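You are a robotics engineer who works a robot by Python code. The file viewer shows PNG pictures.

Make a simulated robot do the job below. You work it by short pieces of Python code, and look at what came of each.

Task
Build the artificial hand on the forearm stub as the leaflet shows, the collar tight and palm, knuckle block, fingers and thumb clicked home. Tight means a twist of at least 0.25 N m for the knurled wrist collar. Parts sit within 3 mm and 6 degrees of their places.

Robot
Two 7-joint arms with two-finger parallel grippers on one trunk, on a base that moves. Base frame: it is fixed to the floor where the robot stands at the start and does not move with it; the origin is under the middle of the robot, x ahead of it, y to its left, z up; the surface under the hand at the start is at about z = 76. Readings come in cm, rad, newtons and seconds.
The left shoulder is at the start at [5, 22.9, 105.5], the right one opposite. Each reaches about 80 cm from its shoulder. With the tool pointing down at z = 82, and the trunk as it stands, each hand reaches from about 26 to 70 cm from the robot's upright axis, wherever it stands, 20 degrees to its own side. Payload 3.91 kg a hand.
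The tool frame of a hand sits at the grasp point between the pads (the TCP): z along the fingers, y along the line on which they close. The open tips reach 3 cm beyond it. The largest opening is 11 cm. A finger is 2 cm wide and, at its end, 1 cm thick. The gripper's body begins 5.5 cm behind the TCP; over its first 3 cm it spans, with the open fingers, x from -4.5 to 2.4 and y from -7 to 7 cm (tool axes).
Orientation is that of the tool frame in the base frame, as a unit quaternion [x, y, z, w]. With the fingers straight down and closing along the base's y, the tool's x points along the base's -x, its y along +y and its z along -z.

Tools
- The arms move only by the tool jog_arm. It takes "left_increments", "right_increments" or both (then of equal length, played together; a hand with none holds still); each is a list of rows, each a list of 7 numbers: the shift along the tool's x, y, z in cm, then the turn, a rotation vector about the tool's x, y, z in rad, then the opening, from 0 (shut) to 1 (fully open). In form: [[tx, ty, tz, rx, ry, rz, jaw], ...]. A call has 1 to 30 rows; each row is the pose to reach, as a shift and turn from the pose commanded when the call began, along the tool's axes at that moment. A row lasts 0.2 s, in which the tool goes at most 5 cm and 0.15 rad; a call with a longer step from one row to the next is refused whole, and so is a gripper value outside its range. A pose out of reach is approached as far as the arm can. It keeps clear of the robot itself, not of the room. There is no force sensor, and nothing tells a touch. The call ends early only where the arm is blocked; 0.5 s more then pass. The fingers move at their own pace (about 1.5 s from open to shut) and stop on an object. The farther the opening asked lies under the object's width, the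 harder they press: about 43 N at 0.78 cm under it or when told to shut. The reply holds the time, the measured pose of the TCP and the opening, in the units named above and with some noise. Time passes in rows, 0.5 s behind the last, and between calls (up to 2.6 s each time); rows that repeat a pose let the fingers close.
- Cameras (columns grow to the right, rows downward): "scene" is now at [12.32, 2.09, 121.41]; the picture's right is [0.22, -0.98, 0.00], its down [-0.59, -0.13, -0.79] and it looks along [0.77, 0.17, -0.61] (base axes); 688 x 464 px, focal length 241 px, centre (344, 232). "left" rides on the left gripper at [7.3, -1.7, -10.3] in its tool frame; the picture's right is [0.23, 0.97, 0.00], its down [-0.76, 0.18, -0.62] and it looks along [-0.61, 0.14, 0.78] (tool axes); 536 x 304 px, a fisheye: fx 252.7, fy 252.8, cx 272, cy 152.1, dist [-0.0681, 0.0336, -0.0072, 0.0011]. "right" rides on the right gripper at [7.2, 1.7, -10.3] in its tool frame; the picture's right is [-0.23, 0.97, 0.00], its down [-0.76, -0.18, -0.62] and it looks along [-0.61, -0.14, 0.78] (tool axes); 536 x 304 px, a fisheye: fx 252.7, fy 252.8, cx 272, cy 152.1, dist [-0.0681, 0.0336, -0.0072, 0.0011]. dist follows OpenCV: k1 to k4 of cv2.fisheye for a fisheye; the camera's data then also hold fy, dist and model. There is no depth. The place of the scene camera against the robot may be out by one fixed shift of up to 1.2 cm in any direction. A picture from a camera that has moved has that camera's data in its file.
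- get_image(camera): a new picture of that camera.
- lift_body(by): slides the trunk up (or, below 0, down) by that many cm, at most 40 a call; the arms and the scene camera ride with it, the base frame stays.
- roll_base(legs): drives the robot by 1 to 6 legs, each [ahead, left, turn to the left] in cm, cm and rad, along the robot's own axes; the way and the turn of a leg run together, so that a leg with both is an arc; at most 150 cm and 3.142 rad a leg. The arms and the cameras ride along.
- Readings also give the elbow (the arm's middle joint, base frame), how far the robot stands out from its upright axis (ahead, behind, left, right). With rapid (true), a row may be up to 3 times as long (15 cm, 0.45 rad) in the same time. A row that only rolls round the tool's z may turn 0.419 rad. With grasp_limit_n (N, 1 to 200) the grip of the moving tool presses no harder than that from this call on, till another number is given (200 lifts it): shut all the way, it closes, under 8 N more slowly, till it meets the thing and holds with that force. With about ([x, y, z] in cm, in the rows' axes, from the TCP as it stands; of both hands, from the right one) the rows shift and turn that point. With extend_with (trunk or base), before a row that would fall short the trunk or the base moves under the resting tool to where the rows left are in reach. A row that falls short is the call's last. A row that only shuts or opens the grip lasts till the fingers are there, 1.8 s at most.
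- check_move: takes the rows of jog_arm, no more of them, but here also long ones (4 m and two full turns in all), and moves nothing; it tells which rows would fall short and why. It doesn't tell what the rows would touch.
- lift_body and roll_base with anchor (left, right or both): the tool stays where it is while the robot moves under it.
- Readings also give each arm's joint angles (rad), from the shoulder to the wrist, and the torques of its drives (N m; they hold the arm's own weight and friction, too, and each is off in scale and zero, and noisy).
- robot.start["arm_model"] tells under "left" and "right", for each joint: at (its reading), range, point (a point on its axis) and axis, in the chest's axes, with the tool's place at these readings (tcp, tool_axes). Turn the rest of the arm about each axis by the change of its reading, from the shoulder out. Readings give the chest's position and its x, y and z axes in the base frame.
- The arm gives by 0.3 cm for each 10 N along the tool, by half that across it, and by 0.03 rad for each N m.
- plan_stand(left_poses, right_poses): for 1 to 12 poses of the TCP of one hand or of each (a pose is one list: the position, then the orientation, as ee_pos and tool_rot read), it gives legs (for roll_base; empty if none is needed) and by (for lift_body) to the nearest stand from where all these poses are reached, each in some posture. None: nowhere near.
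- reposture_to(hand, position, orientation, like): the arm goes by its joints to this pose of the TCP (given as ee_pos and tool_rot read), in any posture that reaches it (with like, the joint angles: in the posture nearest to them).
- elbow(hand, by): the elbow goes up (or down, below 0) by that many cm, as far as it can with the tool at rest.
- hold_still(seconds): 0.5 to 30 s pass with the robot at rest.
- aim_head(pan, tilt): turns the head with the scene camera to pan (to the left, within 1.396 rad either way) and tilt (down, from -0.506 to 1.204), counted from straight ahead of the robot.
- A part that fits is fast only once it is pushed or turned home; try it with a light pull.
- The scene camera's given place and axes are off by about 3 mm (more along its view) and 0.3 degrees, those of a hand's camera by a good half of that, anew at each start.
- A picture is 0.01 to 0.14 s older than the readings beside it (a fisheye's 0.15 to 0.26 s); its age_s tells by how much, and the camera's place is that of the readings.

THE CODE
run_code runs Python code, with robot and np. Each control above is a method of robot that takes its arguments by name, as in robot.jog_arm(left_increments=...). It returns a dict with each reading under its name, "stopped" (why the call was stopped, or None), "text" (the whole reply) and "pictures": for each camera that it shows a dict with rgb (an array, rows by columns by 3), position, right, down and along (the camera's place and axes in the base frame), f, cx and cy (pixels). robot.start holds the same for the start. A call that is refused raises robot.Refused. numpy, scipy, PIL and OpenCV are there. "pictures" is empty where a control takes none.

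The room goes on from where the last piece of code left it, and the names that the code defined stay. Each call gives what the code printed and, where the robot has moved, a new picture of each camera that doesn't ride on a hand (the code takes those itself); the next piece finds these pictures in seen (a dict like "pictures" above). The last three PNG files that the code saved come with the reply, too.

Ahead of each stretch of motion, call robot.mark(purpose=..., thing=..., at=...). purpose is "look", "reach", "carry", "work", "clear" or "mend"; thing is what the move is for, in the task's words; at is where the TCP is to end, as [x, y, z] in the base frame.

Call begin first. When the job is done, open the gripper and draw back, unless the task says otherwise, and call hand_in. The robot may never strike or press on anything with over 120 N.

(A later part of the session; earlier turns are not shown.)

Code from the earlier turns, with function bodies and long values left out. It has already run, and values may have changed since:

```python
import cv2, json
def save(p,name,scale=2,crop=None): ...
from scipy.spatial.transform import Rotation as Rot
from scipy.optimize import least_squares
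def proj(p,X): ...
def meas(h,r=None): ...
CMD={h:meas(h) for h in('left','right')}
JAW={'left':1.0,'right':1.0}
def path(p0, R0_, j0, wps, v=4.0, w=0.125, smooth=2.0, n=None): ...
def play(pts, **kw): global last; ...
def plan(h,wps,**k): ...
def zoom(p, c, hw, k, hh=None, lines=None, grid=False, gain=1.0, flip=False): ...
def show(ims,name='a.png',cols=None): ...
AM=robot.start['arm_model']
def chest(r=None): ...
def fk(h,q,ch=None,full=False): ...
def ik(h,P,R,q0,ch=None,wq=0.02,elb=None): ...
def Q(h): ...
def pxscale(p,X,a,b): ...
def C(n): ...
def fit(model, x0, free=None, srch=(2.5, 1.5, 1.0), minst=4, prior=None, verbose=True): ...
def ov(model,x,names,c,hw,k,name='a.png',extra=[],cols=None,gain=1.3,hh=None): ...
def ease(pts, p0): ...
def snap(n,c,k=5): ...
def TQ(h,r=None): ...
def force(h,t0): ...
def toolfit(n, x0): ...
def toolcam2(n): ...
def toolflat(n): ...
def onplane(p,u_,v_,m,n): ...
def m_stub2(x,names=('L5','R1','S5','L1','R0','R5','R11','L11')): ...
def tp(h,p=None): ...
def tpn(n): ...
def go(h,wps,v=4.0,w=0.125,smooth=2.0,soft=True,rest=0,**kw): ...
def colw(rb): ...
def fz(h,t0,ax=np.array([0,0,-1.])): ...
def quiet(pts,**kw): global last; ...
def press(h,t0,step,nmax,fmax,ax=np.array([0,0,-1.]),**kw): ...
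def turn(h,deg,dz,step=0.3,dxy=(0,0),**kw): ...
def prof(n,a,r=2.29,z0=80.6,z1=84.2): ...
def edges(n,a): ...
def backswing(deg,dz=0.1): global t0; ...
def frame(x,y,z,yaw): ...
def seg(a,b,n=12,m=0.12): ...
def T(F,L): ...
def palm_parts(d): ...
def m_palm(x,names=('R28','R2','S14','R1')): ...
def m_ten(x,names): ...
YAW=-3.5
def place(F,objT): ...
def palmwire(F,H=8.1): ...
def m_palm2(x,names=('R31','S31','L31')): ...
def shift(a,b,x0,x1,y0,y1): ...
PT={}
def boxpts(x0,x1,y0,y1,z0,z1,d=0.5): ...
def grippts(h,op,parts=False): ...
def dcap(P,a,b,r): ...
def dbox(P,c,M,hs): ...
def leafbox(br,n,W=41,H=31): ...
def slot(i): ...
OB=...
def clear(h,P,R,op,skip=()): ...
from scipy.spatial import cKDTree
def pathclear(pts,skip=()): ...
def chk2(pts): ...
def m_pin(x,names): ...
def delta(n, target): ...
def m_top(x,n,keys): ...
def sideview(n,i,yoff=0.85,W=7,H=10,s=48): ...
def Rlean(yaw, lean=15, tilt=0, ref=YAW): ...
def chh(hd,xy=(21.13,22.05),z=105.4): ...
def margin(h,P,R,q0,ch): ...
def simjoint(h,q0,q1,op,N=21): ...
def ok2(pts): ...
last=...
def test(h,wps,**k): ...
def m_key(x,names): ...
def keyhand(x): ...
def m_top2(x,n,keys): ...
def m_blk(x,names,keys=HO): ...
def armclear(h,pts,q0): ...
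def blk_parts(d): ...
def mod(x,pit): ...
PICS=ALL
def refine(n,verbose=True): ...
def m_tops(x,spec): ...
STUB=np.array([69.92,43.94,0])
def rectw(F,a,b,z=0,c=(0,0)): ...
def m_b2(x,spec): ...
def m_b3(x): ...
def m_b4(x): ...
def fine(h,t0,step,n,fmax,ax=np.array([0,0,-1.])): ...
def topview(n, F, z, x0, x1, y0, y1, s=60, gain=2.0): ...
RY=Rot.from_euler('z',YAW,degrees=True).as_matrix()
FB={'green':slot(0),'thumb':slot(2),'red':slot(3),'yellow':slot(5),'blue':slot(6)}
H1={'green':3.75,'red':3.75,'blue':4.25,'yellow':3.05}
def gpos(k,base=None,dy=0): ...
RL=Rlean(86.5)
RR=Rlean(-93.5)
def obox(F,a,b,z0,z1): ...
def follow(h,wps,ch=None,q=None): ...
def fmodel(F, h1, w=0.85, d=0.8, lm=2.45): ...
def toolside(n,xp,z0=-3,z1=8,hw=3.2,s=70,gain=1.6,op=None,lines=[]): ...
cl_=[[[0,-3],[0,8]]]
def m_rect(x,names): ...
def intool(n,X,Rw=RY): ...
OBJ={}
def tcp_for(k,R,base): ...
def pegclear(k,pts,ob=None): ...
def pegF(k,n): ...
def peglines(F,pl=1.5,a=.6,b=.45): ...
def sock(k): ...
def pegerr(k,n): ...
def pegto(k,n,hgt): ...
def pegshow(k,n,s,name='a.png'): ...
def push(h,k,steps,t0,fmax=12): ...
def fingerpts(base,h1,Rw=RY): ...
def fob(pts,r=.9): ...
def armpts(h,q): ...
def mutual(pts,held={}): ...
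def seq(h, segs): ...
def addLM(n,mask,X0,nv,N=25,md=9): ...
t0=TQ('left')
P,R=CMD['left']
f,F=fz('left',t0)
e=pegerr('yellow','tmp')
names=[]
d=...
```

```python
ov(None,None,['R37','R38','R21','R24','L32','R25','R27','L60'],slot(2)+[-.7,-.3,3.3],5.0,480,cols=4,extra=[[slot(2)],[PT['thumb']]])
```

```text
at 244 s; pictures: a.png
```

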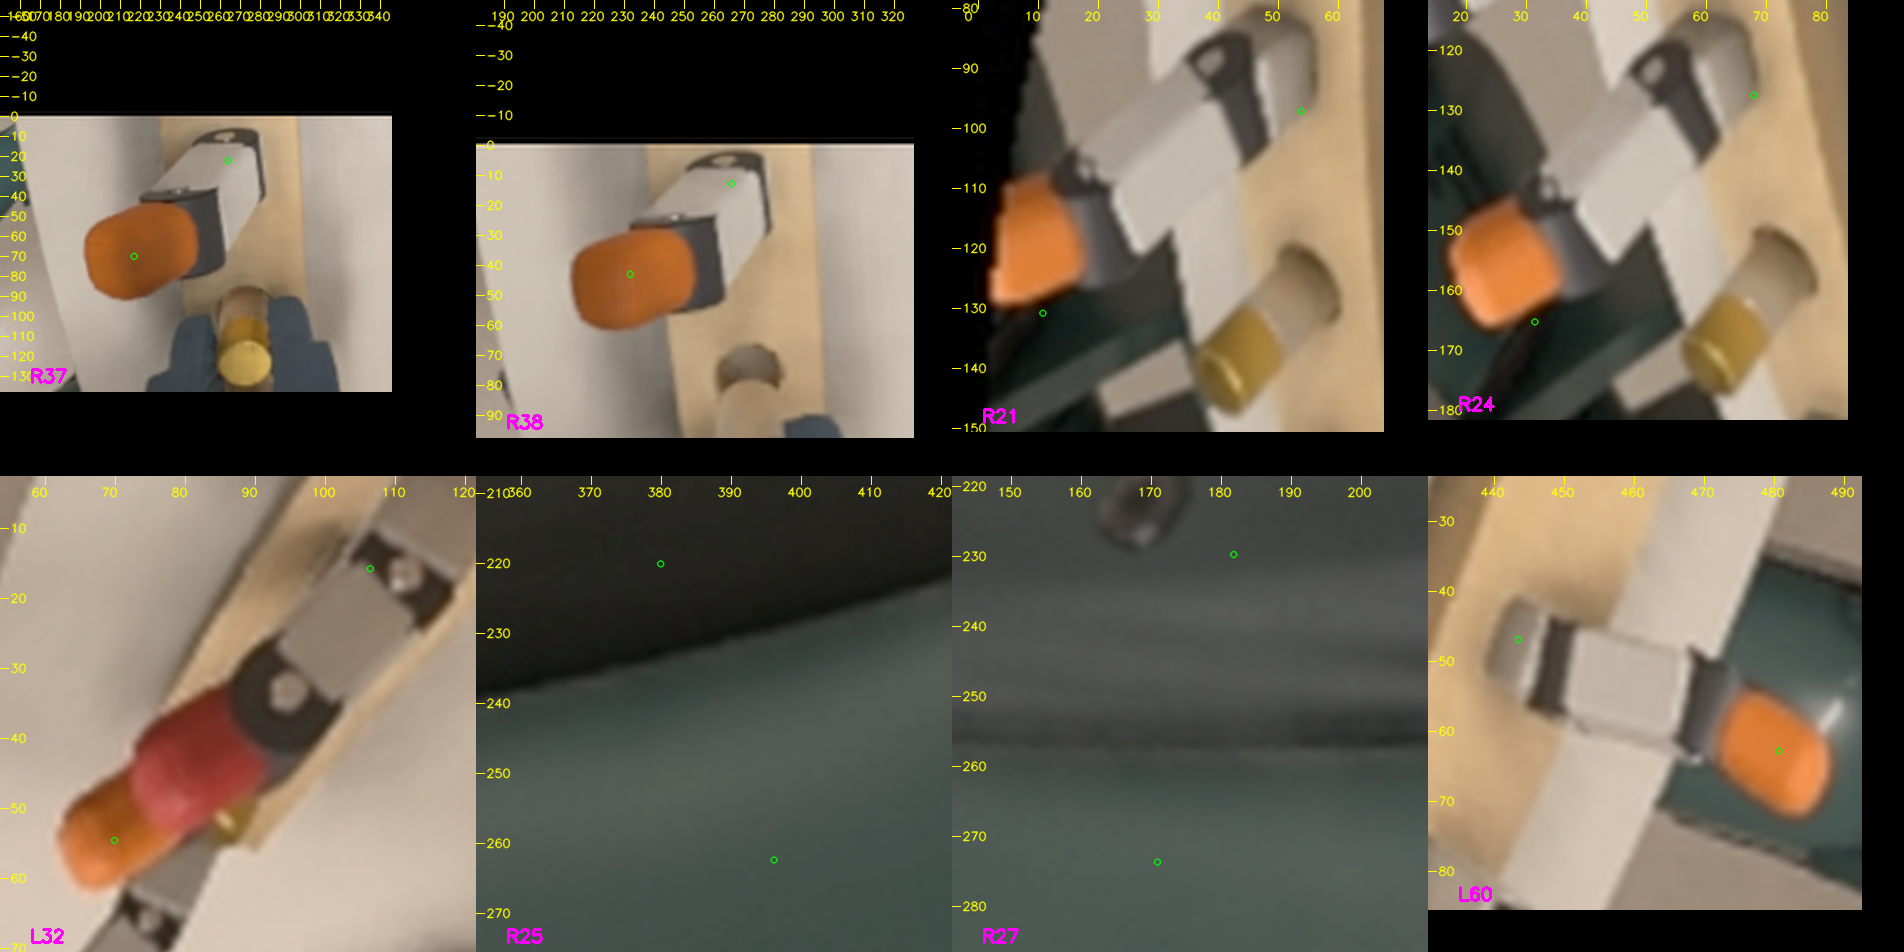

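```python
def thumbF(x):
    bx,by,h1,al,be,L,ga=x[:7]
    B=frame(bx,by,78.0,YAW); J1=B[0]+RY@[0,0,h1]
    Rm=RY@Rot.from_euler('x',be,degrees=True).as_matrix()@Rot.from_euler('y',-al,degrees=True).as_matrix()
    J2=J1+Rm[:,2]*L; Rt=Rm@Rot.from_euler('y',-ga,degrees=True).as_matrix()
    return B,(J1,Rm),(J2,Rt)
def boxl(F,d,w,z0,z1,col):
    L=[]
    for z in(z0,z1): L.append((T(F,np.array([[d,w,z],[d,-w,z],[-d,-w,z],[-d,w,z],[d,w,z]])),col))
    for sx in(1,-1):
        for sy in(1,-1): L.append((T(F,np.array([[sx*d,sy*w,z0],[sx*d,sy*w,z1]])),col))
    return L
def thumbl(x,w=.85,d=.85):
    B,M,E=thumbF(x)
    return boxl(B,d,w,0,x[2]-.3,(0,255,0))+boxl(M,d,w,.3,x[5]-.3,(255,255,0))+[([T(M,np.array([[0,s*(w+.05),z]]))[0]],(255,0,0)) for s in(1,-1) for z in(0,x[5])]+[(T(E,np.array([[0,0,0],[0,0,2.9]])),(0,255,255))]
xt=[47.98,37.45,1.7,20,12,3.2,18]
for n in('R66','R67'): refine(n,False)
def tshow(x,names,hw=4.5,px=480,cols=4,c=None,name='a.png',both=False):
    ims=[]; c=slot(2)+[-.7,-.3,3.3] if c is None else c
    for n in names:
        p=C(n); sc_=pxscale(p,np.array(c,float),p['right'],p['down']).mean(); h_=int(hw*sc_); kk=max(1,int(px/(2*h_)))
        for L in ([[],thumbl(x)] if both else [thumbl(x)]):
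            im=zoom(p,proj(p,c),h_,kk,lines=L,gain=1.3,grid=True); cv2.putText(im,n,(30,im.shape[0]-10),0,0.6,(255,0,255),2); ims.append(im)
    show(ims,name,cols)
tshow(xt,['R37','L60','R66','S79'],both=True)
```

```text
at 244 s; pictures: a.png
```

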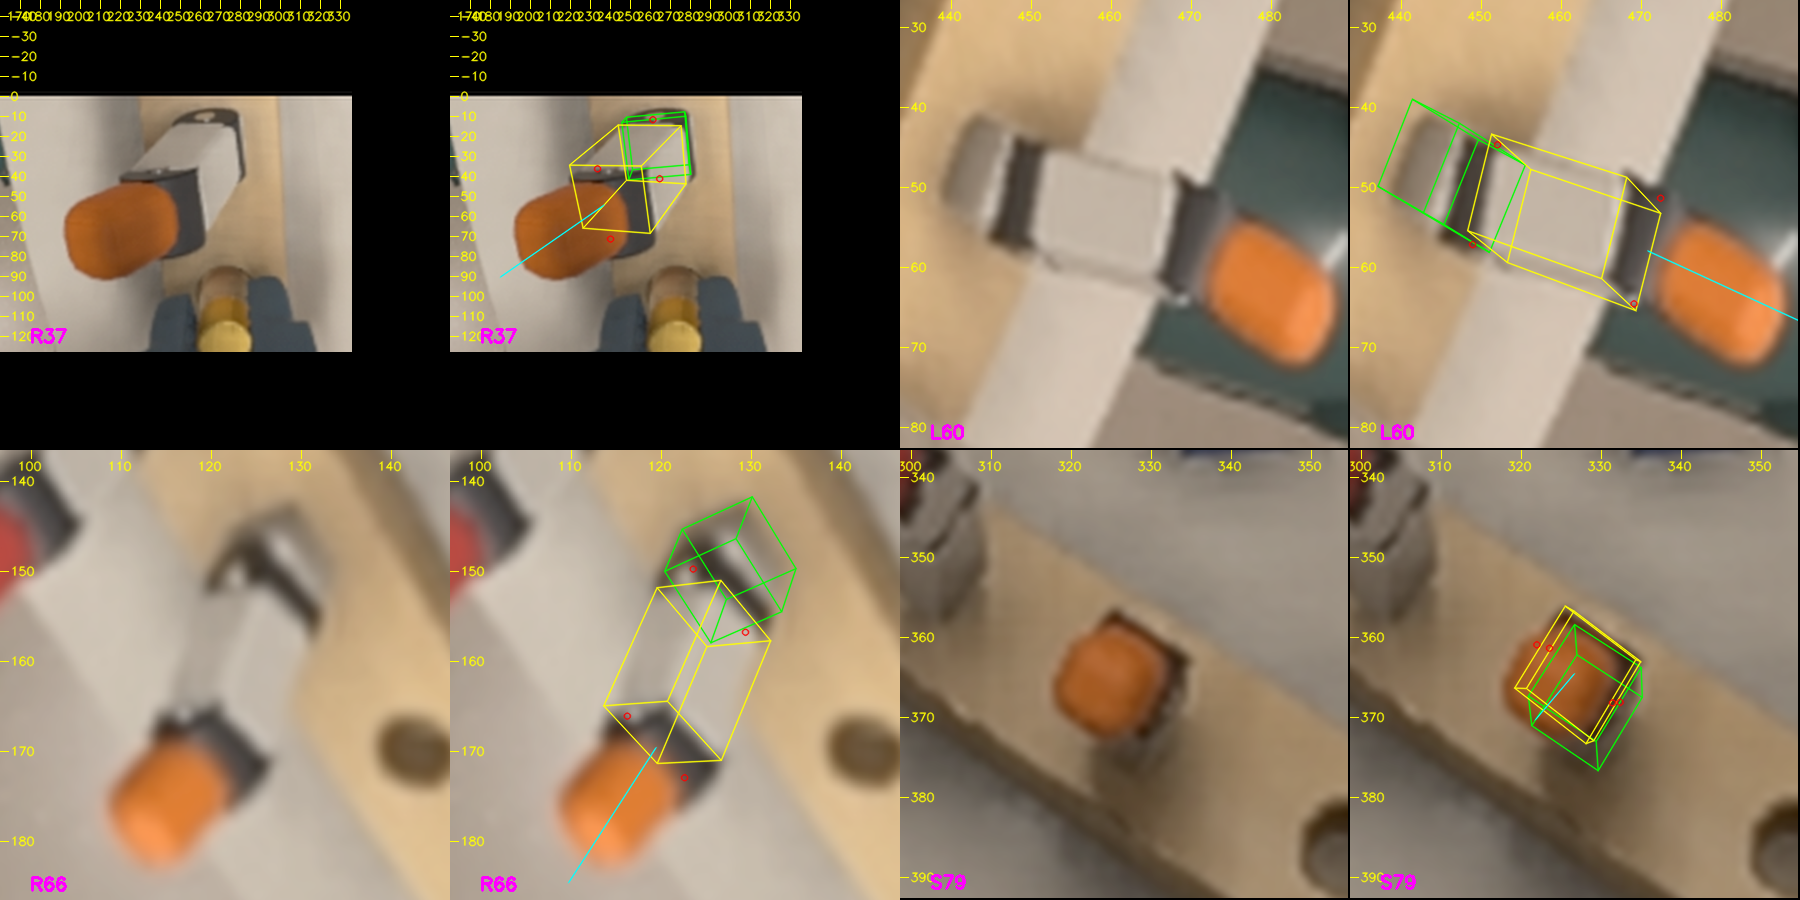

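```python
xt=[47.98,37.45,1.6,20,12,3.3,18]
def thumbgrip(x,tau=48,s=.8,a0=-.3,base=None):
    B,(J1,Rm),_=thumbF(x); t=np.radians(tau)
    tz=-Rm[:,2]*np.cos(t)+Rm[:,1]*np.sin(t); ty=Rm[:,0]; tx=np.cross(ty,tz); R=np.stack([tx,ty,tz],1)
    Mc=J1+Rm[:,2]*(x[5]/2+a0); P=Mc+tz*(s-3)
    if base is not None: P=P-B[0]+base
    return P,R
TS=np.array([STUB[0],STUB[1],88.15])+RY@[0,-5.78,0]
Pt,Rt=thumbgrip(xt); Pt2,_=thumbgrip(xt,base=TS); print(Pt,Pt2,Rt,RR)
OB['boss']=obox(frame(*TS,YAW),1.3,1.35,85,88.15)
OBr=fob(fingerpts(sock('red'),3.7))
G=Pt2+grippts('right',4)@Rt.T; print({k:round(float(f(G).min()),2) for k,f in {**OB,'redfit':OBr}.items()})
G=Pt+grippts('right',4)@Rt.T; print({k:round(float(f(G).min()),2) for k,f in OB.items()})
print(test('right',[(Pt-Rt[:,2]*7,Rt,None),(Pt,None,None),(Pt+[0,0,4],None,None),([58,33,97],None,None),(Pt2+[0,0,3],None,None),(Pt2-[0,0,1],None,None),(Pt2-Rt[:,2]*8,None,None)]))
for w in([(Pt-Rt[:,2]*5,Rt,None)],[(Pt-Rt[:,2]*5,Rt,None),(Pt,None,None)],[(Pt2,Rt,None)]):
    q,e,J=follow('right',w); print(q,round(e,2),J[3],J[5])
```

```text
[46.89 35.36 81.85] [68.47 36.08 92.  ] [[-0.22  0.93  0.28]
 [ 0.52 -0.13  0.84]
 [ 0.82  0.33 -0.46]] [[ 0.06  0.96  0.26]
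 [ 1.   -0.06 -0.02]
 [-0.    0.26 -0.97]]
{'leaf1': 30.13, 'leaf2': 10.42, 'table': 12.5, 'rack': 15.9, 'thumb': 15.84, 'red': 17.07, 'palm': 0.73, 'blue cube': 26.89, 'block': 0.59, 'green': 6.03, 'blue': 4.21, 'yellow': 8.01, 'boss': 1.15, 'redfit': 2.83}
{'leaf1': 30.15, 'leaf2': 24.87, 'table': 2.35, 'rack': 0.93, 'thumb': 0.44, 'red': 3.58, 'palm': 17.35, 'blue cube': 28.42, 'block': 18.91, 'green': 23.29, 'blue': 21.96, 'yellow': 24.44, 'boss': 17.78}
(24, 'right hand would fall short: row 4, 5, 6, 7, 8, 9, 10, 11, 12, 13, 14, 15 (row 4: joint 4 at its end (1 is at the shoulder); short by 1.9 cm and 0.105 rad; another posture of the arm reaches the last ')
[-0.56 -0.27 -0.52  2.49 -2.84  1.28 -1.22] 3.04 [15.85  6.65 79.15] [41.59 16.93 90.8 ]
[-0.52 -0.28 -0.53  2.42 -2.84  1.23 -1.21] 1.2 [16.73  7.08 78.71] [42.21 18.56 89.82]
[ 1.51  0.69 -1.64  1.99 -2.28  0.5   0.32] 0.0 [ 60.96  -9.79 103.4 ] [ 63.14  20.08 100.75]
at 244 s; pictures: scene
```

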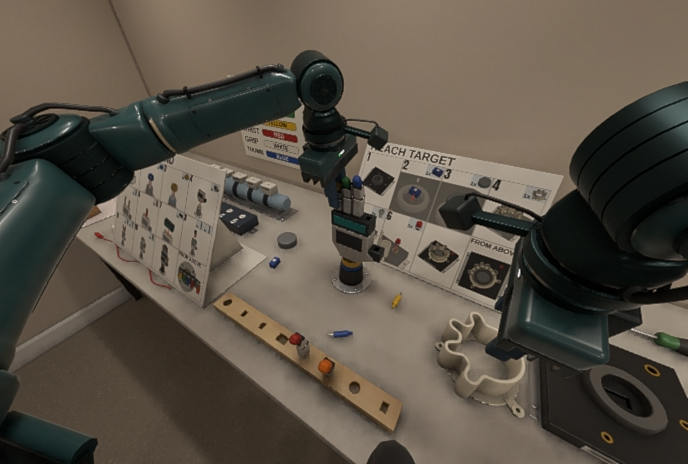

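```python
PRd=gpos('red',dy=-.2); PRs=gpos('red',sock('red'),dy=-.2)
c0,Cc=chest()
def follow2(h,poses,ch,q):
    out=[]; P0_,R0_=fk(h,q,ch)
    for P,R in poses:
        for p,r,j in path(P0_,R0_,0,[(P,R,0)],smooth=0): q,e=ik(h,p,r,q,ch,elb=ch[0][2]+5)
        P0_,R0_=P,R; J=fk(h,q,ch,True)[2]; out.append((np.round(q,2).tolist(),round(float(e),2),np.round(J[3]).tolist(),round(float(np.linalg.norm(J[5]-J[1])),1)))
    return out
for dz in(6,10,14):
    ch=(c0+[0,0,dz],Cc); print(dz)
    for nm,o in zip(['redpre','red','redhover','redup','thpre','th','thhover','thout'],follow2('right',[(PRd-RR[:,2]*8,RR),(PRd,RR),(PRs+[0,0,3],RR),(PRs-RR[:,2]*9,RR),(Pt-Rt[:,2]*4,Rt),(Pt,Rt),(Pt2+[0,0,3],Rt),(Pt2-Rt[:,2]*8,Rt)],ch,Q('right'))): print('  ',nm,o)
```

```text
6
   redpre ([1.75, -0.27, -1.73, 1.74, -1.62, 1.51, 0.76], 0.0, [57.0, 19.0, 116.0], 42.5)
   red ([1.78, -0.33, -2.01, 1.67, -1.62, 1.23, 0.76], 0.0, [56.0, 20.0, 116.0], 43.8)
   redhover ([1.72, -0.01, -1.43, 1.24, -1.74, 1.75, -0.03], 0.0, [61.0, 11.0, 116.0], 52.0)
   redup ([1.71, -0.07, -1.2, 1.23, -1.84, 1.97, -0.03], 0.0, [60.0, 13.0, 116.0], 52.2)
   thpre ([-0.74, -0.38, -0.4, 2.42, -2.73, 1.19, -1.53], 0.01, [12.0, 9.0, 89.0], 25.2)
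   th ([-0.65, -0.38, -0.43, 2.29, -2.78, 1.11, -1.48], 0.01, [13.0, 9.0, 87.0], 28.9)
   thhover ([0.35, -0.38, -0.07, 1.97, -2.69, 1.58, -1.1], 0.01, [40.0, 16.0, 85.0], 37.1)
   thout ([0.29, -0.38, 0.07, 2.17, -2.61, 1.78, -1.16], 0.01, [39.0, 15.0, 84.0], 32.0)
10
   redpre ([1.77, -0.31, -1.87, 1.72, -1.63, 1.38, 0.79], 0.0, [57.0, 20.0, 120.0], 42.8)
   red ([1.72, -0.38, -2.11, 1.62, -1.66, 1.15, 0.79], 0.0, [56.0, 21.0, 118.0], 44.9)
   redhover ([1.73, 0.01, -1.57, 1.28, -1.68, 1.62, 0.01], 0.0, [61.0, 11.0, 120.0], 51.3)
   redup ([1.72, -0.02, -1.36, 1.29, -1.75, 1.83, 0.03], 0.0, [61.0, 12.0, 120.0], 51.1)
   thpre ([-0.75, -0.38, -0.32, 2.31, -2.63, 1.11, -1.64], 0.01, [11.0, 8.0, 93.0], 28.3)
   th ([-0.66, -0.38, -0.36, 2.18, -2.67, 1.02, -1.6], 0.01, [13.0, 9.0, 91.0], 31.9)
   thhover ([0.26, -0.38, -0.06, 1.93, -2.67, 1.5, -1.2], 0.0, [38.0, 15.0, 88.0], 38.1)
   thout ([0.19, -0.38, 0.08, 2.13, -2.6, 1.69, -1.26], 0.0, [36.0, 14.0, 87.0], 33.0)
14
   redpre ([1.78, -0.38, -2.0, 1.69, -1.62, 1.23, 0.82], 0.0, [55.0, 21.0, 124.0], 43.6)
   red ([1.58, -0.38, -2.15, 1.56, -1.77, 1.16, 0.79], 0.0, [56.0, 21.0, 118.0], 46.2)
   redhover ([1.74, 0.01, -1.71, 1.3, -1.63, 1.49, 0.05], 0.0, [61.0, 11.0, 124.0], 51.0)
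   redup ([1.73, 0.01, -1.5, 1.34, -1.7, 1.7, 0.07], 0.0, [61.0, 11.0, 124.0], 50.3)
   thpre ([-0.74, -0.38, -0.25, 2.19, -2.53, 1.04, -1.76], 0.01, [12.0, 8.0, 97.0], 31.6)
   th ([-0.65, -0.38, -0.29, 2.05, -2.57, 0.95, -1.72], 0.01, [14.0, 9.0, 95.0], 35.1)
   thhover ([0.2, -0.38, -0.03, 1.87, -2.65, 1.41, -1.29], 0.0, [36.0, 15.0, 91.0], 39.4)
   thout ([0.12, -0.38, 0.1, 2.07, -2.57, 1.6, -1.36], 0.0, [34.0, 14.0, 91.0], 34.5)
at 244 s; pictures: none, as the robot has not moved
```

```python
lo,hi=np.array(AM['right']['range']).T
def sols(h,P,R,ch,N=40,seed=0):
    rng=np.random.default_rng(seed); lo,hi=np.array(AM[h]['range']).T; out=[]
    for i in range(N):
        q,e=ik(h,P,R,lo+(hi-lo)*rng.uniform(.1,.9,7),ch,wq=.002)
        if e<.05:
            J=fk(h,q,ch,True)[2]; out.append((np.round(J[3]).tolist(),np.round(q,2).tolist(),round(float(np.minimum(q-lo,hi-q).min()),2)))
    return sorted(out,key=lambda o:o[1][0])
ch=(c0+[0,0,10],Cc)
for o in sols('right',Pt,Rt,ch): print(o)
print()
for o in sols('right',Pt2,Rt,ch,25): print(o)
```

```text
([13.0, 9.0, 91.0], [-0.66, -0.38, -0.36, 2.18, 0.47, -1.03, 1.54], 0.02)
([15.0, 6.0, 90.0], [-0.61, -0.26, -0.42, 2.18, 0.46, -0.97, 1.69], 0.14)
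([15.0, 6.0, 90.0], [-0.61, -0.26, -0.42, 2.18, -2.69, 0.96, -1.45], 0.14)
([19.0, -0.0, 87.0], [-0.49, -0.03, -0.54, 2.18, 0.4, -0.86, 1.99], 0.34)
([19.0, -0.0, 87.0], [-0.48, -0.02, -0.55, 2.18, -2.75, 0.85, -1.13], 0.11)
([19.0, -0.0, 87.0], [-0.48, -0.02, -0.55, 2.18, -2.75, 0.85, -1.12], 0.11)
([21.0, -3.0, 86.0], [-0.42, 0.07, -0.61, 2.18, -2.79, 0.81, -0.99], 0.07)
([24.0, -5.0, 86.0], [-0.35, 0.16, -0.69, 2.18, -2.84, 0.77, -0.83], 0.02)
([24.0, -5.0, 86.0], [-0.35, 0.16, -0.69, 2.18, -2.84, 0.77, -0.83], 0.02)
([24.0, -5.0, 86.0], [-0.35, 0.16, -0.69, 2.18, -2.84, 0.77, -0.83], 0.02)
([24.0, -5.0, 86.0], [-0.35, 0.16, -0.69, 2.18, -2.84, 0.77, -0.83], 0.02)
([24.0, -5.0, 86.0], [-0.35, 0.16, -0.69, 2.18, -2.84, 0.77, -0.83], 0.02)
([24.0, -5.0, 86.0], [-0.35, 0.16, -0.69, 2.18, -2.84, 0.77, -0.83], 0.02)
([24.0, -5.0, 86.0], [-0.35, 0.16, -0.69, 2.18, -2.84, 0.77, -0.83], 0.02)
([29.0, -8.0, 86.0], [-0.21, 0.31, -0.83, 2.18, 0.18, -0.72, 2.61], 0.34)
([35.0, -10.0, 86.0], [-0.02, 0.44, -1.02, 2.18, 0.03, -0.7, 2.95], 0.05)
([36.0, -10.0, 86.0], [-0.0, 0.45, -1.04, 2.18, 0.02, -0.7, 2.98], 0.02)
([44.0, -11.0, 89.0], [0.3, 0.55, -1.36, 2.18, -0.19, -0.72, -2.84], 0.16)
([45.0, -11.0, 89.0], [0.33, 0.56, -1.38, 2.18, -0.2, -0.73, -2.81], 0.19)
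([49.0, -10.0, 92.0], [0.53, 0.57, -1.59, 2.18, 2.84, 0.77, 0.58], 0.02)
([51.0, -9.0, 93.0], [0.64, 0.57, -1.7, 2.18, -0.34, -0.8, -2.43], 0.34)
([52.0, -9.0, 94.0], [0.68, 0.56, -1.73, 2.18, 2.79, 0.81, 0.75], 0.08)
([53.0, -8.0, 94.0], [0.7, 0.56, -1.76, 2.18, 2.78, 0.82, 0.78], 0.09)
([54.0, -8.0, 95.0], [0.78, 0.54, -1.83, 2.18, 2.75, 0.84, 0.86], 0.11)
([57.0, -5.0, 98.0], [0.97, 0.48, -2.03, 2.18, 2.71, 0.92, 1.08], 0.16)
([59.0, -3.0, 100.0], [1.07, 0.43, -2.13, 2.18, -0.45, -0.97, -1.94], 0.34)
([60.0, -2.0, 101.0], [1.11, 0.4, -2.18, 2.18, -0.46, -0.99, -1.89], 0.34)

([37.0, 15.0, 87.0], [0.21, -0.38, -0.04, 1.89, 0.49, -1.43, 1.87], 0.02)
([38.0, 12.0, 87.0], [0.22, -0.28, -0.12, 1.89, 0.55, -1.38, 1.97], 0.12)
([41.0, 6.0, 86.0], [0.27, -0.04, -0.3, 1.89, -2.47, 1.23, -0.96], 0.37)
([45.0, -0.0, 87.0], [0.36, 0.19, -0.49, 1.89, -2.38, 1.07, -0.75], 0.48)
([49.0, -4.0, 89.0], [0.47, 0.34, -0.66, 1.89, -2.34, 0.94, -0.59], 0.53)
([51.0, -6.0, 91.0], [0.55, 0.43, -0.77, 1.89, 0.82, -0.85, 2.65], 0.35)
([51.0, -6.0, 92.0], [0.58, 0.46, -0.81, 1.89, -2.32, 0.82, -0.45], 0.54)
([52.0, -7.0, 93.0], [0.63, 0.49, -0.88, 1.89, -2.32, 0.78, -0.39], 0.55)
([55.0, -9.0, 97.0], [0.82, 0.6, -1.12, 1.89, -2.34, 0.63, -0.19], 0.53)
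([56.0, -9.0, 98.0], [0.84, 0.61, -1.16, 1.89, 0.8, -0.62, 2.98], 0.02)
([57.0, -9.0, 99.0], [0.9, 0.62, -1.23, 1.89, -2.36, 0.58, -0.1], 0.5)
([57.0, -9.0, 100.0], [0.91, 0.63, -1.24, 1.89, -2.37, 0.57, -0.08], 0.5)
([59.0, -10.0, 104.0], [1.1, 0.66, -1.47, 1.89, 0.68, -0.47, -2.98], 0.02)
([59.0, -10.0, 104.0], [1.12, 0.66, -1.49, 1.89, -2.47, 0.46, 0.18], 0.39)
([61.0, -9.0, 109.0], [1.33, 0.65, -1.75, 1.89, -2.7, 0.36, 0.56], 0.17)
([61.0, -8.0, 111.0], [1.42, 0.64, -1.86, 1.89, 0.31, -0.34, -2.38], 0.62)
([62.0, -5.0, 117.0], [1.7, 0.52, -2.21, 1.89, 2.84, 0.34, 1.59], 0.02)
([62.0, -5.0, 117.0], [1.7, 0.52, -2.21, 1.89, 2.84, 0.34, 1.59], 0.02)
at 244 s; pictures: none, as the robot has not moved
```

```python
def best(h,P,R,ch,q0):
    lo,hi=np.array(AM[h]['range']).T
    def f(q):
        p,r=fk(h,q,ch); return np.concatenate([p-P,30*Rot.from_matrix(r@R.T).as_rotvec(),.9*np.maximum(0,.4-np.minimum(q-lo,hi-q))**2,.01*(q-q0)])
    s=least_squares(f,np.clip(q0,lo+.05,hi-.05),bounds=(lo,hi)); m=np.minimum(s.x-lo,hi-s.x); J=fk(h,s.x,ch,True)[2]
    return np.round(s.x,2).tolist(),f"{m.min():.2f}(j{m.argmin()+1})",round(float(np.linalg.norm(s.fun[:6])),2),np.round(J[3]).tolist()
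qn=np.array([1.5,.3,-1.7,2.2,-2.1,1.0,.6])
for tau in(20,28,35,48):
    P_,R_=thumbgrip(xt,tau=tau,s=1.2 if tau<40 else .8,a0=-.2)
    P2=P_-[xt[0],xt[1],78]+TS
    G=P2+grippts('right',4)@R_.T; print('tau',tau,{k:round(float(f(G).min()),2) for k,f in {**OB,'redfit':OBr}.items() if k in('block','palm','redfit','blue','green','boss')})
    for dz,bk in((0,0),(8,0),(14,0),(0,10),(6,10),(0,15)):
        ch=(c0+[0,0,dz]-Cc[:,0]*bk,Cc); print('  ',dz,bk,best('right',P_,R_,ch,qn),best('right',P2,R_,ch,qn)[1:3])
```

```text
tau 20 {'palm': 0.33, 'block': 0.44, 'green': 3.84, 'blue': 1.46, 'boss': 0.99, 'redfit': 1.11}
   0 0 ([1.47, 0.14, -1.82, 2.33, -2.49, 1.44, 1.03], '0.19(j4)', 0.0, [62.0, 7.0, 102.0]) ('0.65(j4)', 0.0)
   8 0 ([1.67, -0.09, -2.25, 2.21, -2.65, 1.17, 1.46], '0.21(j5)', 0.0, [61.0, 13.0, 115.0]) ('0.67(j4)', 0.0)
   14 0 ([1.51, -0.12, -2.36, 2.08, -2.8, 1.15, 1.49], '0.06(j5)', 0.0, [60.0, 14.0, 116.0]) ('0.58(j5)', 0.0)
   0 10 ([1.5, 0.28, -1.78, 2.09, -2.38, 1.18, 0.75], '0.43(j4)', 0.0, [53.0, 0.0, 103.0]) ('0.73(j2)', 0.0)
   6 10 ([1.52, 0.21, -2.0, 2.01, -2.53, 1.04, 0.91], '0.33(j5)', 0.0, [53.0, 2.0, 109.0]) ('0.73(j2)', 0.0)
   0 15 ([1.52, 0.29, -1.78, 1.94, -2.31, 1.06, 0.61], '0.55(j5)', 0.0, [49.0, -1.0, 103.0]) ('0.63(j2)', 0.0)
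tau 28 {'palm': 0.28, 'block': 0.29, 'green': 5.72, 'blue': 3.31, 'boss': 0.97, 'redfit': 2.36}
   0 0 ([1.77, 0.07, -2.09, 2.38, -2.66, 1.2, 1.4], '0.13(j4)', 0.0, [62.0, 9.0, 110.0]) ('0.59(j4)', 0.0)
   8 0 ([1.76, -0.16, -2.37, 2.24, -2.86, 1.14, 1.71], '0.00(j5)', 0.59, [59.0, 15.0, 117.0]) ('0.61(j5)', 0.0)
   14 0 ([1.72, -0.4, -2.54, 2.09, -2.86, 1.1, 1.93], '0.00(j5)', 2.32, [56.0, 21.0, 122.0]) ('0.45(j5)', 0.0)
   0 10 ([1.51, 0.34, -1.85, 2.14, -2.56, 1.04, 0.83], '0.30(j5)', 0.0, [53.0, -2.0, 103.0]) ('0.81(j2)', 0.0)
   6 10 ([1.31, 0.35, -1.87, 2.06, -2.73, 1.01, 0.8], '0.13(j5)', 0.0, [52.0, -2.0, 103.0]) ('0.80(j2)', 0.0)
   0 15 ([1.44, 0.37, -1.75, 1.99, -2.47, 0.96, 0.62], '0.39(j5)', 0.0, [48.0, -4.0, 101.0]) ('0.70(j2)', 0.0)
tau 35 {'palm': 0.27, 'block': 0.25, 'green': 5.97, 'blue': 4.28, 'boss': 0.97, 'redfit': 2.77}
   0 0 ([1.6, 0.19, -2.06, 2.41, -2.86, 1.23, 1.28], '0.00(j5)', 0.33, [63.0, 5.0, 105.0]) ('0.56(j4)', 0.0)
   8 0 ([1.92, -0.4, -2.44, 2.24, -2.86, 1.16, 2.02], '0.00(j5)', 3.66, [54.0, 21.0, 121.0]) ('0.51(j5)', 0.0)
   14 0 ([-0.66, -0.4, -0.36, 2.08, -2.86, 0.95, -1.53], '0.00(j5)', 2.21, [13.0, 10.0, 96.0]) ('0.36(j5)', 0.0)
   0 10 ([1.13, 0.45, -1.56, 2.17, -2.71, 1.07, 0.54], '0.16(j5)', 0.0, [51.0, -6.0, 93.0]) ('0.86(j2)', 0.0)
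   6 10 ([0.72, 0.43, -1.33, 2.07, -2.85, 1.04, 0.24], '0.01(j5)', 0.01, [44.0, -7.0, 90.0]) ('0.85(j2)', 0.0)
   0 15 ([1.17, 0.45, -1.53, 2.02, -2.59, 0.95, 0.43], '0.27(j5)', 0.0, [46.0, -7.0, 94.0]) ('0.75(j2)', 0.0)
tau 48 {'palm': 0.77, 'block': 0.61, 'green': 6.0, 'blue': 4.16, 'boss': 1.25, 'redfit': 2.76}
   0 0 ([-0.52, -0.28, -0.54, 2.43, -2.86, 1.24, -1.2], '0.00(j5)', 0.96, [17.0, 7.0, 79.0]) ('0.52(j4)', 0.0)
   8 0 ([-0.56, -0.17, -0.49, 2.24, -2.76, 0.97, -1.28], '0.11(j5)', 0.0, [16.0, 4.0, 86.0]) ('0.37(j5)', 0.0)
   14 0 ([-0.53, -0.1, -0.46, 2.05, -2.62, 0.79, -1.37], '0.24(j5)', 0.0, [17.0, 2.0, 92.0]) ('0.36(j5)', 0.0)
   0 10 ([0.2, 0.21, -0.73, 2.19, -2.72, 1.07, -0.45], '0.14(j5)', 0.0, [31.0, -4.0, 75.0]) ('0.95(j2)', 0.0)
   6 10 ([-0.05, 0.03, -0.56, 2.06, -2.69, 0.99, -0.85], '0.17(j5)', 0.0, [22.0, -1.0, 80.0]) ('0.92(j3)', 0.0)
   0 15 ([0.47, 0.34, -0.87, 2.03, -2.6, 0.93, -0.29], '0.26(j5)', 0.0, [34.0, -7.0, 79.0]) ('0.82(j2)', 0.0)
at 244 s; pictures: none, as the robot has not moved
```

```python
P0=CMD['left'][0]*[1,1,0]+[0,0,99.8]
WL=np.array([64,63,111.]); RWL=Rlean(55,10)
sv=(CMD['left'],JAW['left']); CMD['left']=(P0,RL); JAW['left']=.4
wl=[(P0-RL[:,2]*9+[0,.3,0],None,None),(WL,RWL,None)]
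print(test('left',wl))
pl=plan('left',wl,v=3.0)
pr=seq('right',[(None,3),([([49,33,95],None,None),(PRd-RR[:,2]*8+[0,-2.5,1],None,None),(PRd-RR[:,2]*8,RR,None)],11)])
pts={'left':ease(pl,None),'right':ease(pr,None)+[pr[-1]]}
pathclear(pts); mutual(pts); armclear('left',pts['left'],Q('left'))
print([float(clear('right',P,R,4.4)[0]) for P,R,j in pts['right']])
# right hand later at the red socket
Gl=WL+grippts('left',4.4)@RWL.T
for dz in(0,3,9):
    Gr=PRs+[0,0,dz]+grippts('right',2.1)@RR.T; print(cKDTree(Gl).query(Gr)[0].min())
CMD['left'],JAW['left']=sv
```

```text
(10, 'every row is in reach')
left min (np.float64(1.11), 'yellow', 0) 
right min (np.float64(2.54), 'red', 14) 
hand to hand 13.7 0
mutual [13.7, 13.8, 13.8, 13.8, 13.8, 14.0, 14.2, 14.5, 15.2, 15.4, 12.3, 9.8, 8.6, 8.5, 8.5, 8.5]
to head 14.6
{'left': array([ 1.96,  0.77, -1.37,  1.32,  1.7 , -1.92,  1.3 ]), 'right': array([ 2.02, -0.26, -1.71,  1.73, -1.37,  1.43,  0.69])}
forearm axis clearance [np.float64(15.0), np.float64(19.6), np.float64(22.2), np.float64(22.4), np.float64(22.9), np.float64(23.2)]
[18.28, 18.28, 18.28, 18.1, 17.17, 15.52, 12.45, 9.58, 7.23, 5.41, 4.53, 3.0, 2.6, 2.55, 2.54, 2.54]
7.062242984763588
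5.87784630930796
5.9953505863353085
at 244 s; pictures: scene
```

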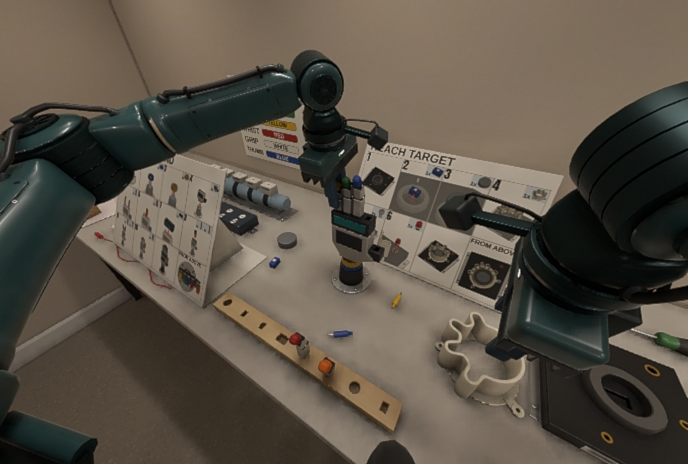

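```python
WL=np.array([65,66,110.]); RWL=Rlean(55,0)
wl=[(P0-RL[:,2]*9+[0,.3,0],None,None),(WL,RWL,None)]
assert 'every row' in test('left',wl)[1]
robot.mark(purpose='clear',thing='yellow finger',at=WL.tolist())
quiet({'left':[(P0,RL,0.0),(P0,RL,0.4),(P0,RL,.4)]}); print(last['left_opening']); assert last['left_opening']>3.8
pl=plan('left',wl,v=3.0)
pr=seq('right',[(None,4),([([49,33,95],None,None),(PRd-RR[:,2]*8+[0,-2.5,1],None,None),(PRd-RR[:,2]*8,RR,None)],11)])
pts={'left':ease(pl,None),'right':ease(pr,None)+[pr[-1]]}
pathclear(pts); mutual(pts); ok2(pts)
play({'left':pts['left'][:4]})
robot.mark(purpose='reach',thing='red finger',at=PRd.tolist())
play({h:v[4:] for h,v in pts.items()})
snap('R80','right'); snap('S80','scene'); print(tpn('R80')[0],CMD['right'][0])
p=C('R80'); k='red'; F=frame(*FB[k],YAW); c=proj(p,FB[k]+[-.6,0,4])
show([zoom(p,c,45,7,gain=1.5,grid=True),zoom(p,c,45,7,lines=fmodel(F,H1[k],w=.77)+[([PT[k]],(255,0,0))],gain=1.5)],'a.png')
save(p,'b.png',2)
```

```text
4.42
left min (np.float64(1.11), 'yellow', 0) 
right min (np.float64(2.54), 'red', 15) 
hand to hand 13.7 0
mutual [13.7, 13.7, 13.8, 14.0, 15.0, 16.0, 16.5, 16.9, 17.5, 17.1, 14.5, 11.4, 8.9, 7.6, 7.5, 7.5, 7.5]
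to head 14.6
{'left': array([ 2.03,  0.66, -1.59,  1.04,  1.76, -1.98,  1.12]), 'right': array([ 2.02, -0.26, -1.71,  1.73, -1.37,  1.43,  0.69])}
17 rows every row is in reach
left t 245.9 at [ 67.6   48.07 107.2 ] err [ 0.06 -0.1  -0.05] rot err(deg,base) [-0.31  0.34 -0.35] open 4.42 q [1.918, 0.548, -1.41, 1.487, 1.698, -1.723, 2.208] elbow [40.98, 66.24, 114.61]
left t 248.5 at [ 65.15  65.99 109.86] err [ 0.15 -0.01 -0.14] rot err(deg,base) [-0.21  0.15 -0.08] open 4.42 q [2.105, 0.644, -1.74, 1.025, 1.864, -1.925, 1.091] elbow [37.2, 67.99, 118.25]
right t 248.5 at [45.42 42.62 91.21] err [-0.18 -0.    0.13] rot err(deg,base) [ 0.1  -0.29  0.16] open 4.39 q [2.016, -0.262, -1.705, 1.728, -1.381, 1.438, 0.696] elbow [55.15, 17.99, 117.55]
[45.39 42.57 91.17] [45.6  42.62 91.08]
at 249 s; pictures: scene, a.png, b.png
```

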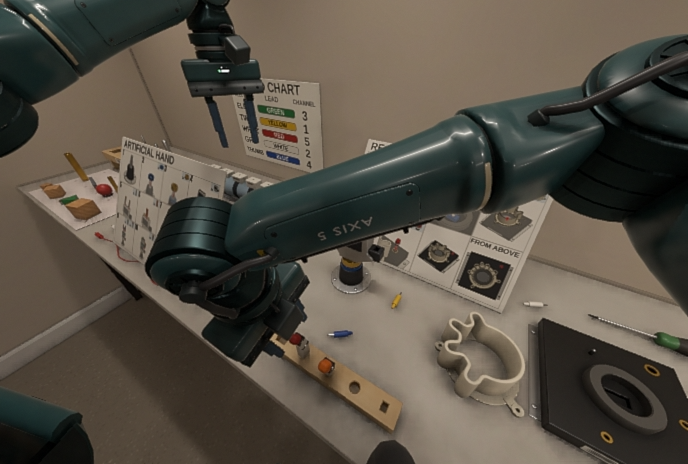

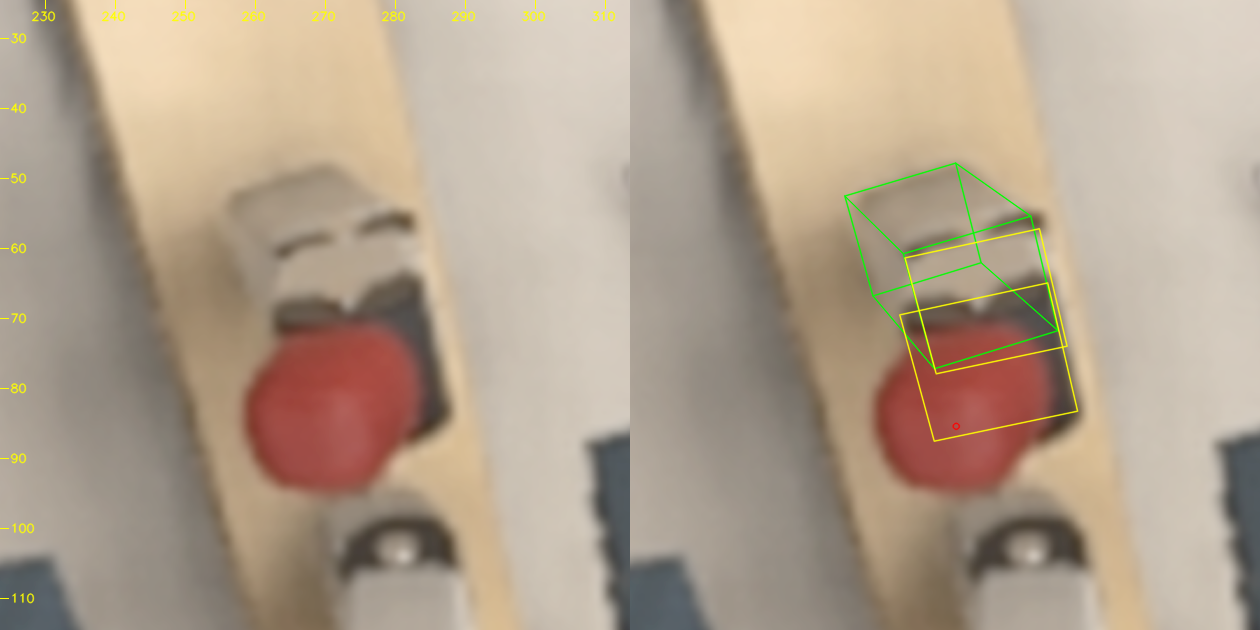

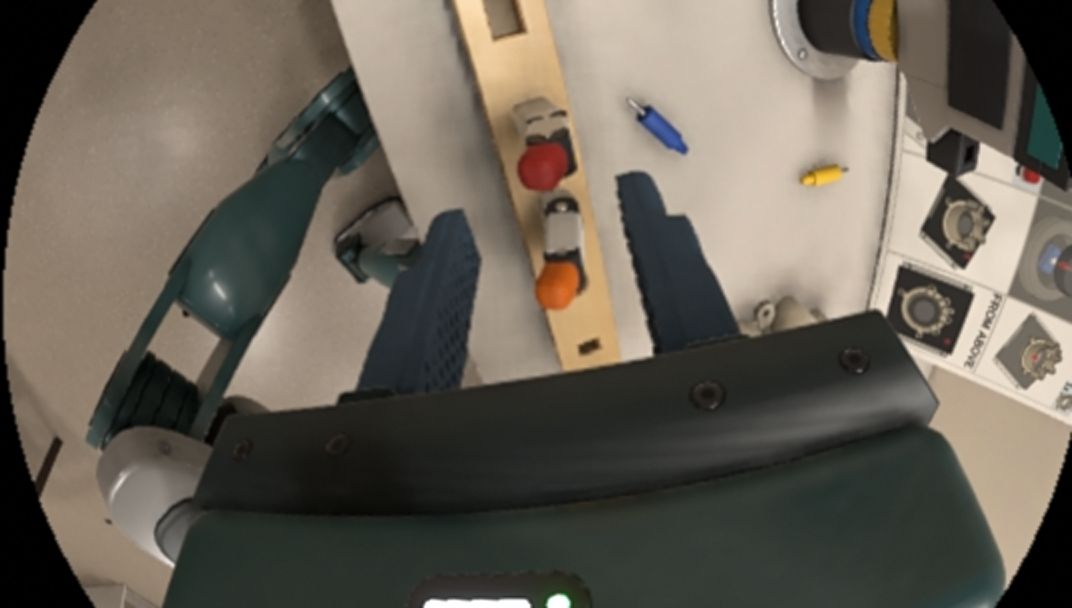

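```python
FB['red']=slot(3)+[0,.04,0]; PRd=gpos('red',dy=-.22)
cr=delta('R80',PRd)+[.03,0,0]; print(cr)
pr=plan('right',[(cr,RR,None)],v=2.5); pts={'right':ease(pr,None)}; pathclear(pts,skip=('red',)); ok2(pts); play(pts)
snap('R81','right'); print(tpn('R81')[0],PRd)
Fr=frame(*slot(3),YAW)
show([toolside('R81',.97,s=70,lines=cl_),topview('R81',Fr,78,-2.5,2.5,-2,7.5,90,1.2)],'a.png')
fit(lambda x:m_rect(x,['R81']),[*(slot(4)+[0,0,0]),YAW,.85,1.15],free=[0,1,4],srch=(4,2.5,1.5,1))
```

```text
[47.91 42.56 83.26]
right min (np.float64(1.69), 'rack', 6) 
left min (np.float64(3.56), 'leaf1', 0) 
hand to hand 18.7 0
7 rows every row is in reach
right t 250.1 at [47.76 42.49 83.24] err [-0.15 -0.07 -0.02] rot err(deg,base) [ 0.1  -0.12  0.25] open 4.39 q [1.885, -0.283, -1.887, 1.71, -1.522, 1.307, 0.71] elbow [56.36, 18.45, 113.48]
[47.57 42.45 83.27] [47.67 42.51 83.35]
fit [48.519, 47.751, 78.0, -3.5, 0.806, 1.15] n 19 med 0.38
at 250 s; pictures: scene, a.png
```

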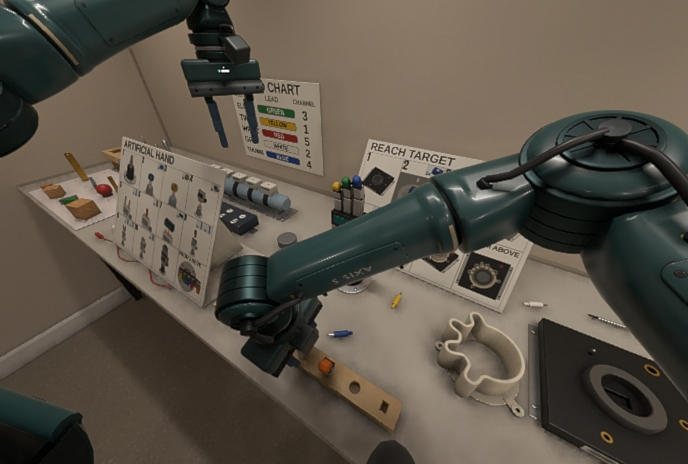

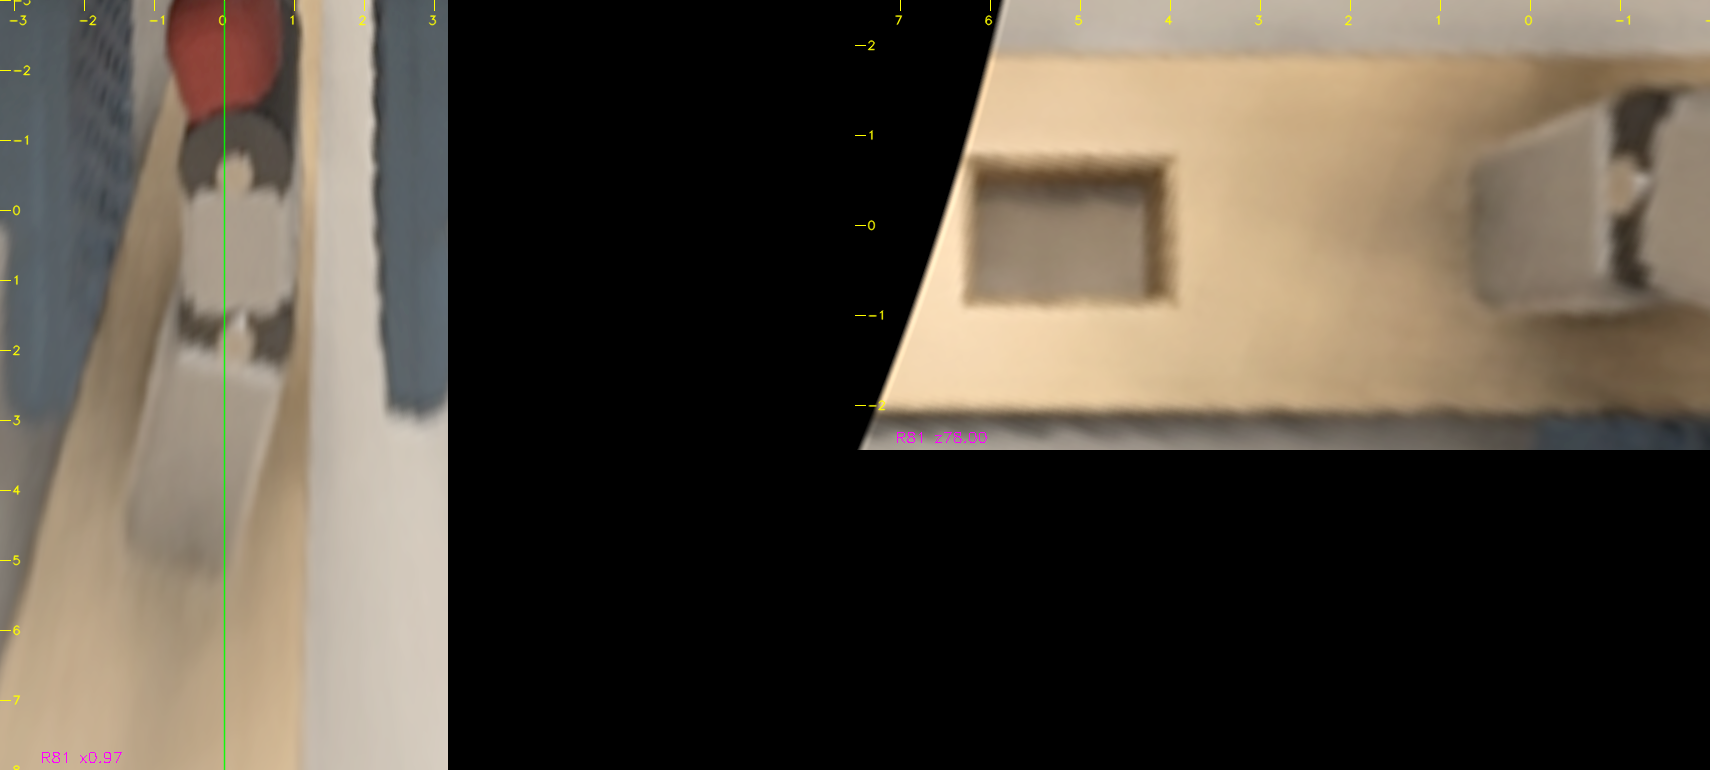

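```python
play({'right':[(CMD['right'][0],RR,0.0)]},grasp_limit_n=200)
snap('R82','right'); print(tpn('R82')[0],last['right_opening'])
assert 1.7<last['right_opening']<2.4
robot.mark(purpose='carry',thing='red finger',at=PRs.tolist())
pr=plan('right',[(CMD['right'][0]+[0,0,4.5],None,None)],v=1.5); pts={'right':ease(pr,None)}; ok2(pts); play(pts)
snap('R83','right'); snap('S83','scene')
show([toolside(n,.92,s=70,lines=cl_) for n in('R82','R83')],'a.png')
show([topview(n,Fr,78,-2.5,2.5,-2,7.5,90,1.2) for n in('R82','R83')],'b.png')
x4={n:fit(lambda x:m_rect(x,[n]),[*(slot(4)+[-.07,-.1,0]),YAW,.83,1.15],free=[0,1,4,5],srch=(4,2.5,1.5,1)) for n in('R82','R83')}
x3=fit(lambda x:m_rect(x,['R83']),[*(slot(3)+[-.07,-.1,0]),YAW,.7,.5],free=[0,1,4,5],srch=(4,2.5,1.5,1))
Xr=x3[:3]+x4['R82'][:3]-x4['R83'][:3]; print((Xr-slot(3))@RY)
OBJ['red']=intool('R82',Xr); print(OBJ['red'][0],OBJ['green'][0])
ims=[]
for k,n in(('green','R65'),('red','R83')):
    p=C(n); F=pegF(k,n); ims+=[zoom(p,proj(p,F[0]),30,8,gain=1.3,lines=L) for L in([],peglines(F))]
show(ims,'c.png',2)
```

```text
right t 250.9 at [47.76 42.5  83.24] err [-0.15 -0.06 -0.02] rot err(deg,base) [ 0.1  -0.29  0.16] open 2.11 q [1.885, -0.283, -1.887, 1.71, -1.522, 1.307, 0.71] elbow [56.36, 18.45, 113.48]
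[47.57 42.45 83.28] 2.11
7 rows every row is in reach
right t 252.4 at [47.77 42.6  87.85] err [-0.14  0.04  0.09] rot err(deg,base) [ 0.1  -0.12  0.25] open 2.11 q [1.955, -0.248, -1.792, 1.716, -1.449, 1.379, 0.67] elbow [56.12, 17.44, 115.87]
fit [48.555, 47.812, 78.0, -3.5, 0.836, 1.114] n 18 med 0.13
fit [48.63, 47.769, 78.0, -3.5, 0.79, 1.15] n 23 med 0.15
fit [48.335, 42.529, 78.0, -3.5, 0.756, 0.531] n 24 med 0.3
[-0.03 -0.09  0.  ]
[ 0.16 -0.71  5.27] [-0.07 -0.71  5.13]
at 252 s; pictures: scene, a.png, b.png, c.png
```

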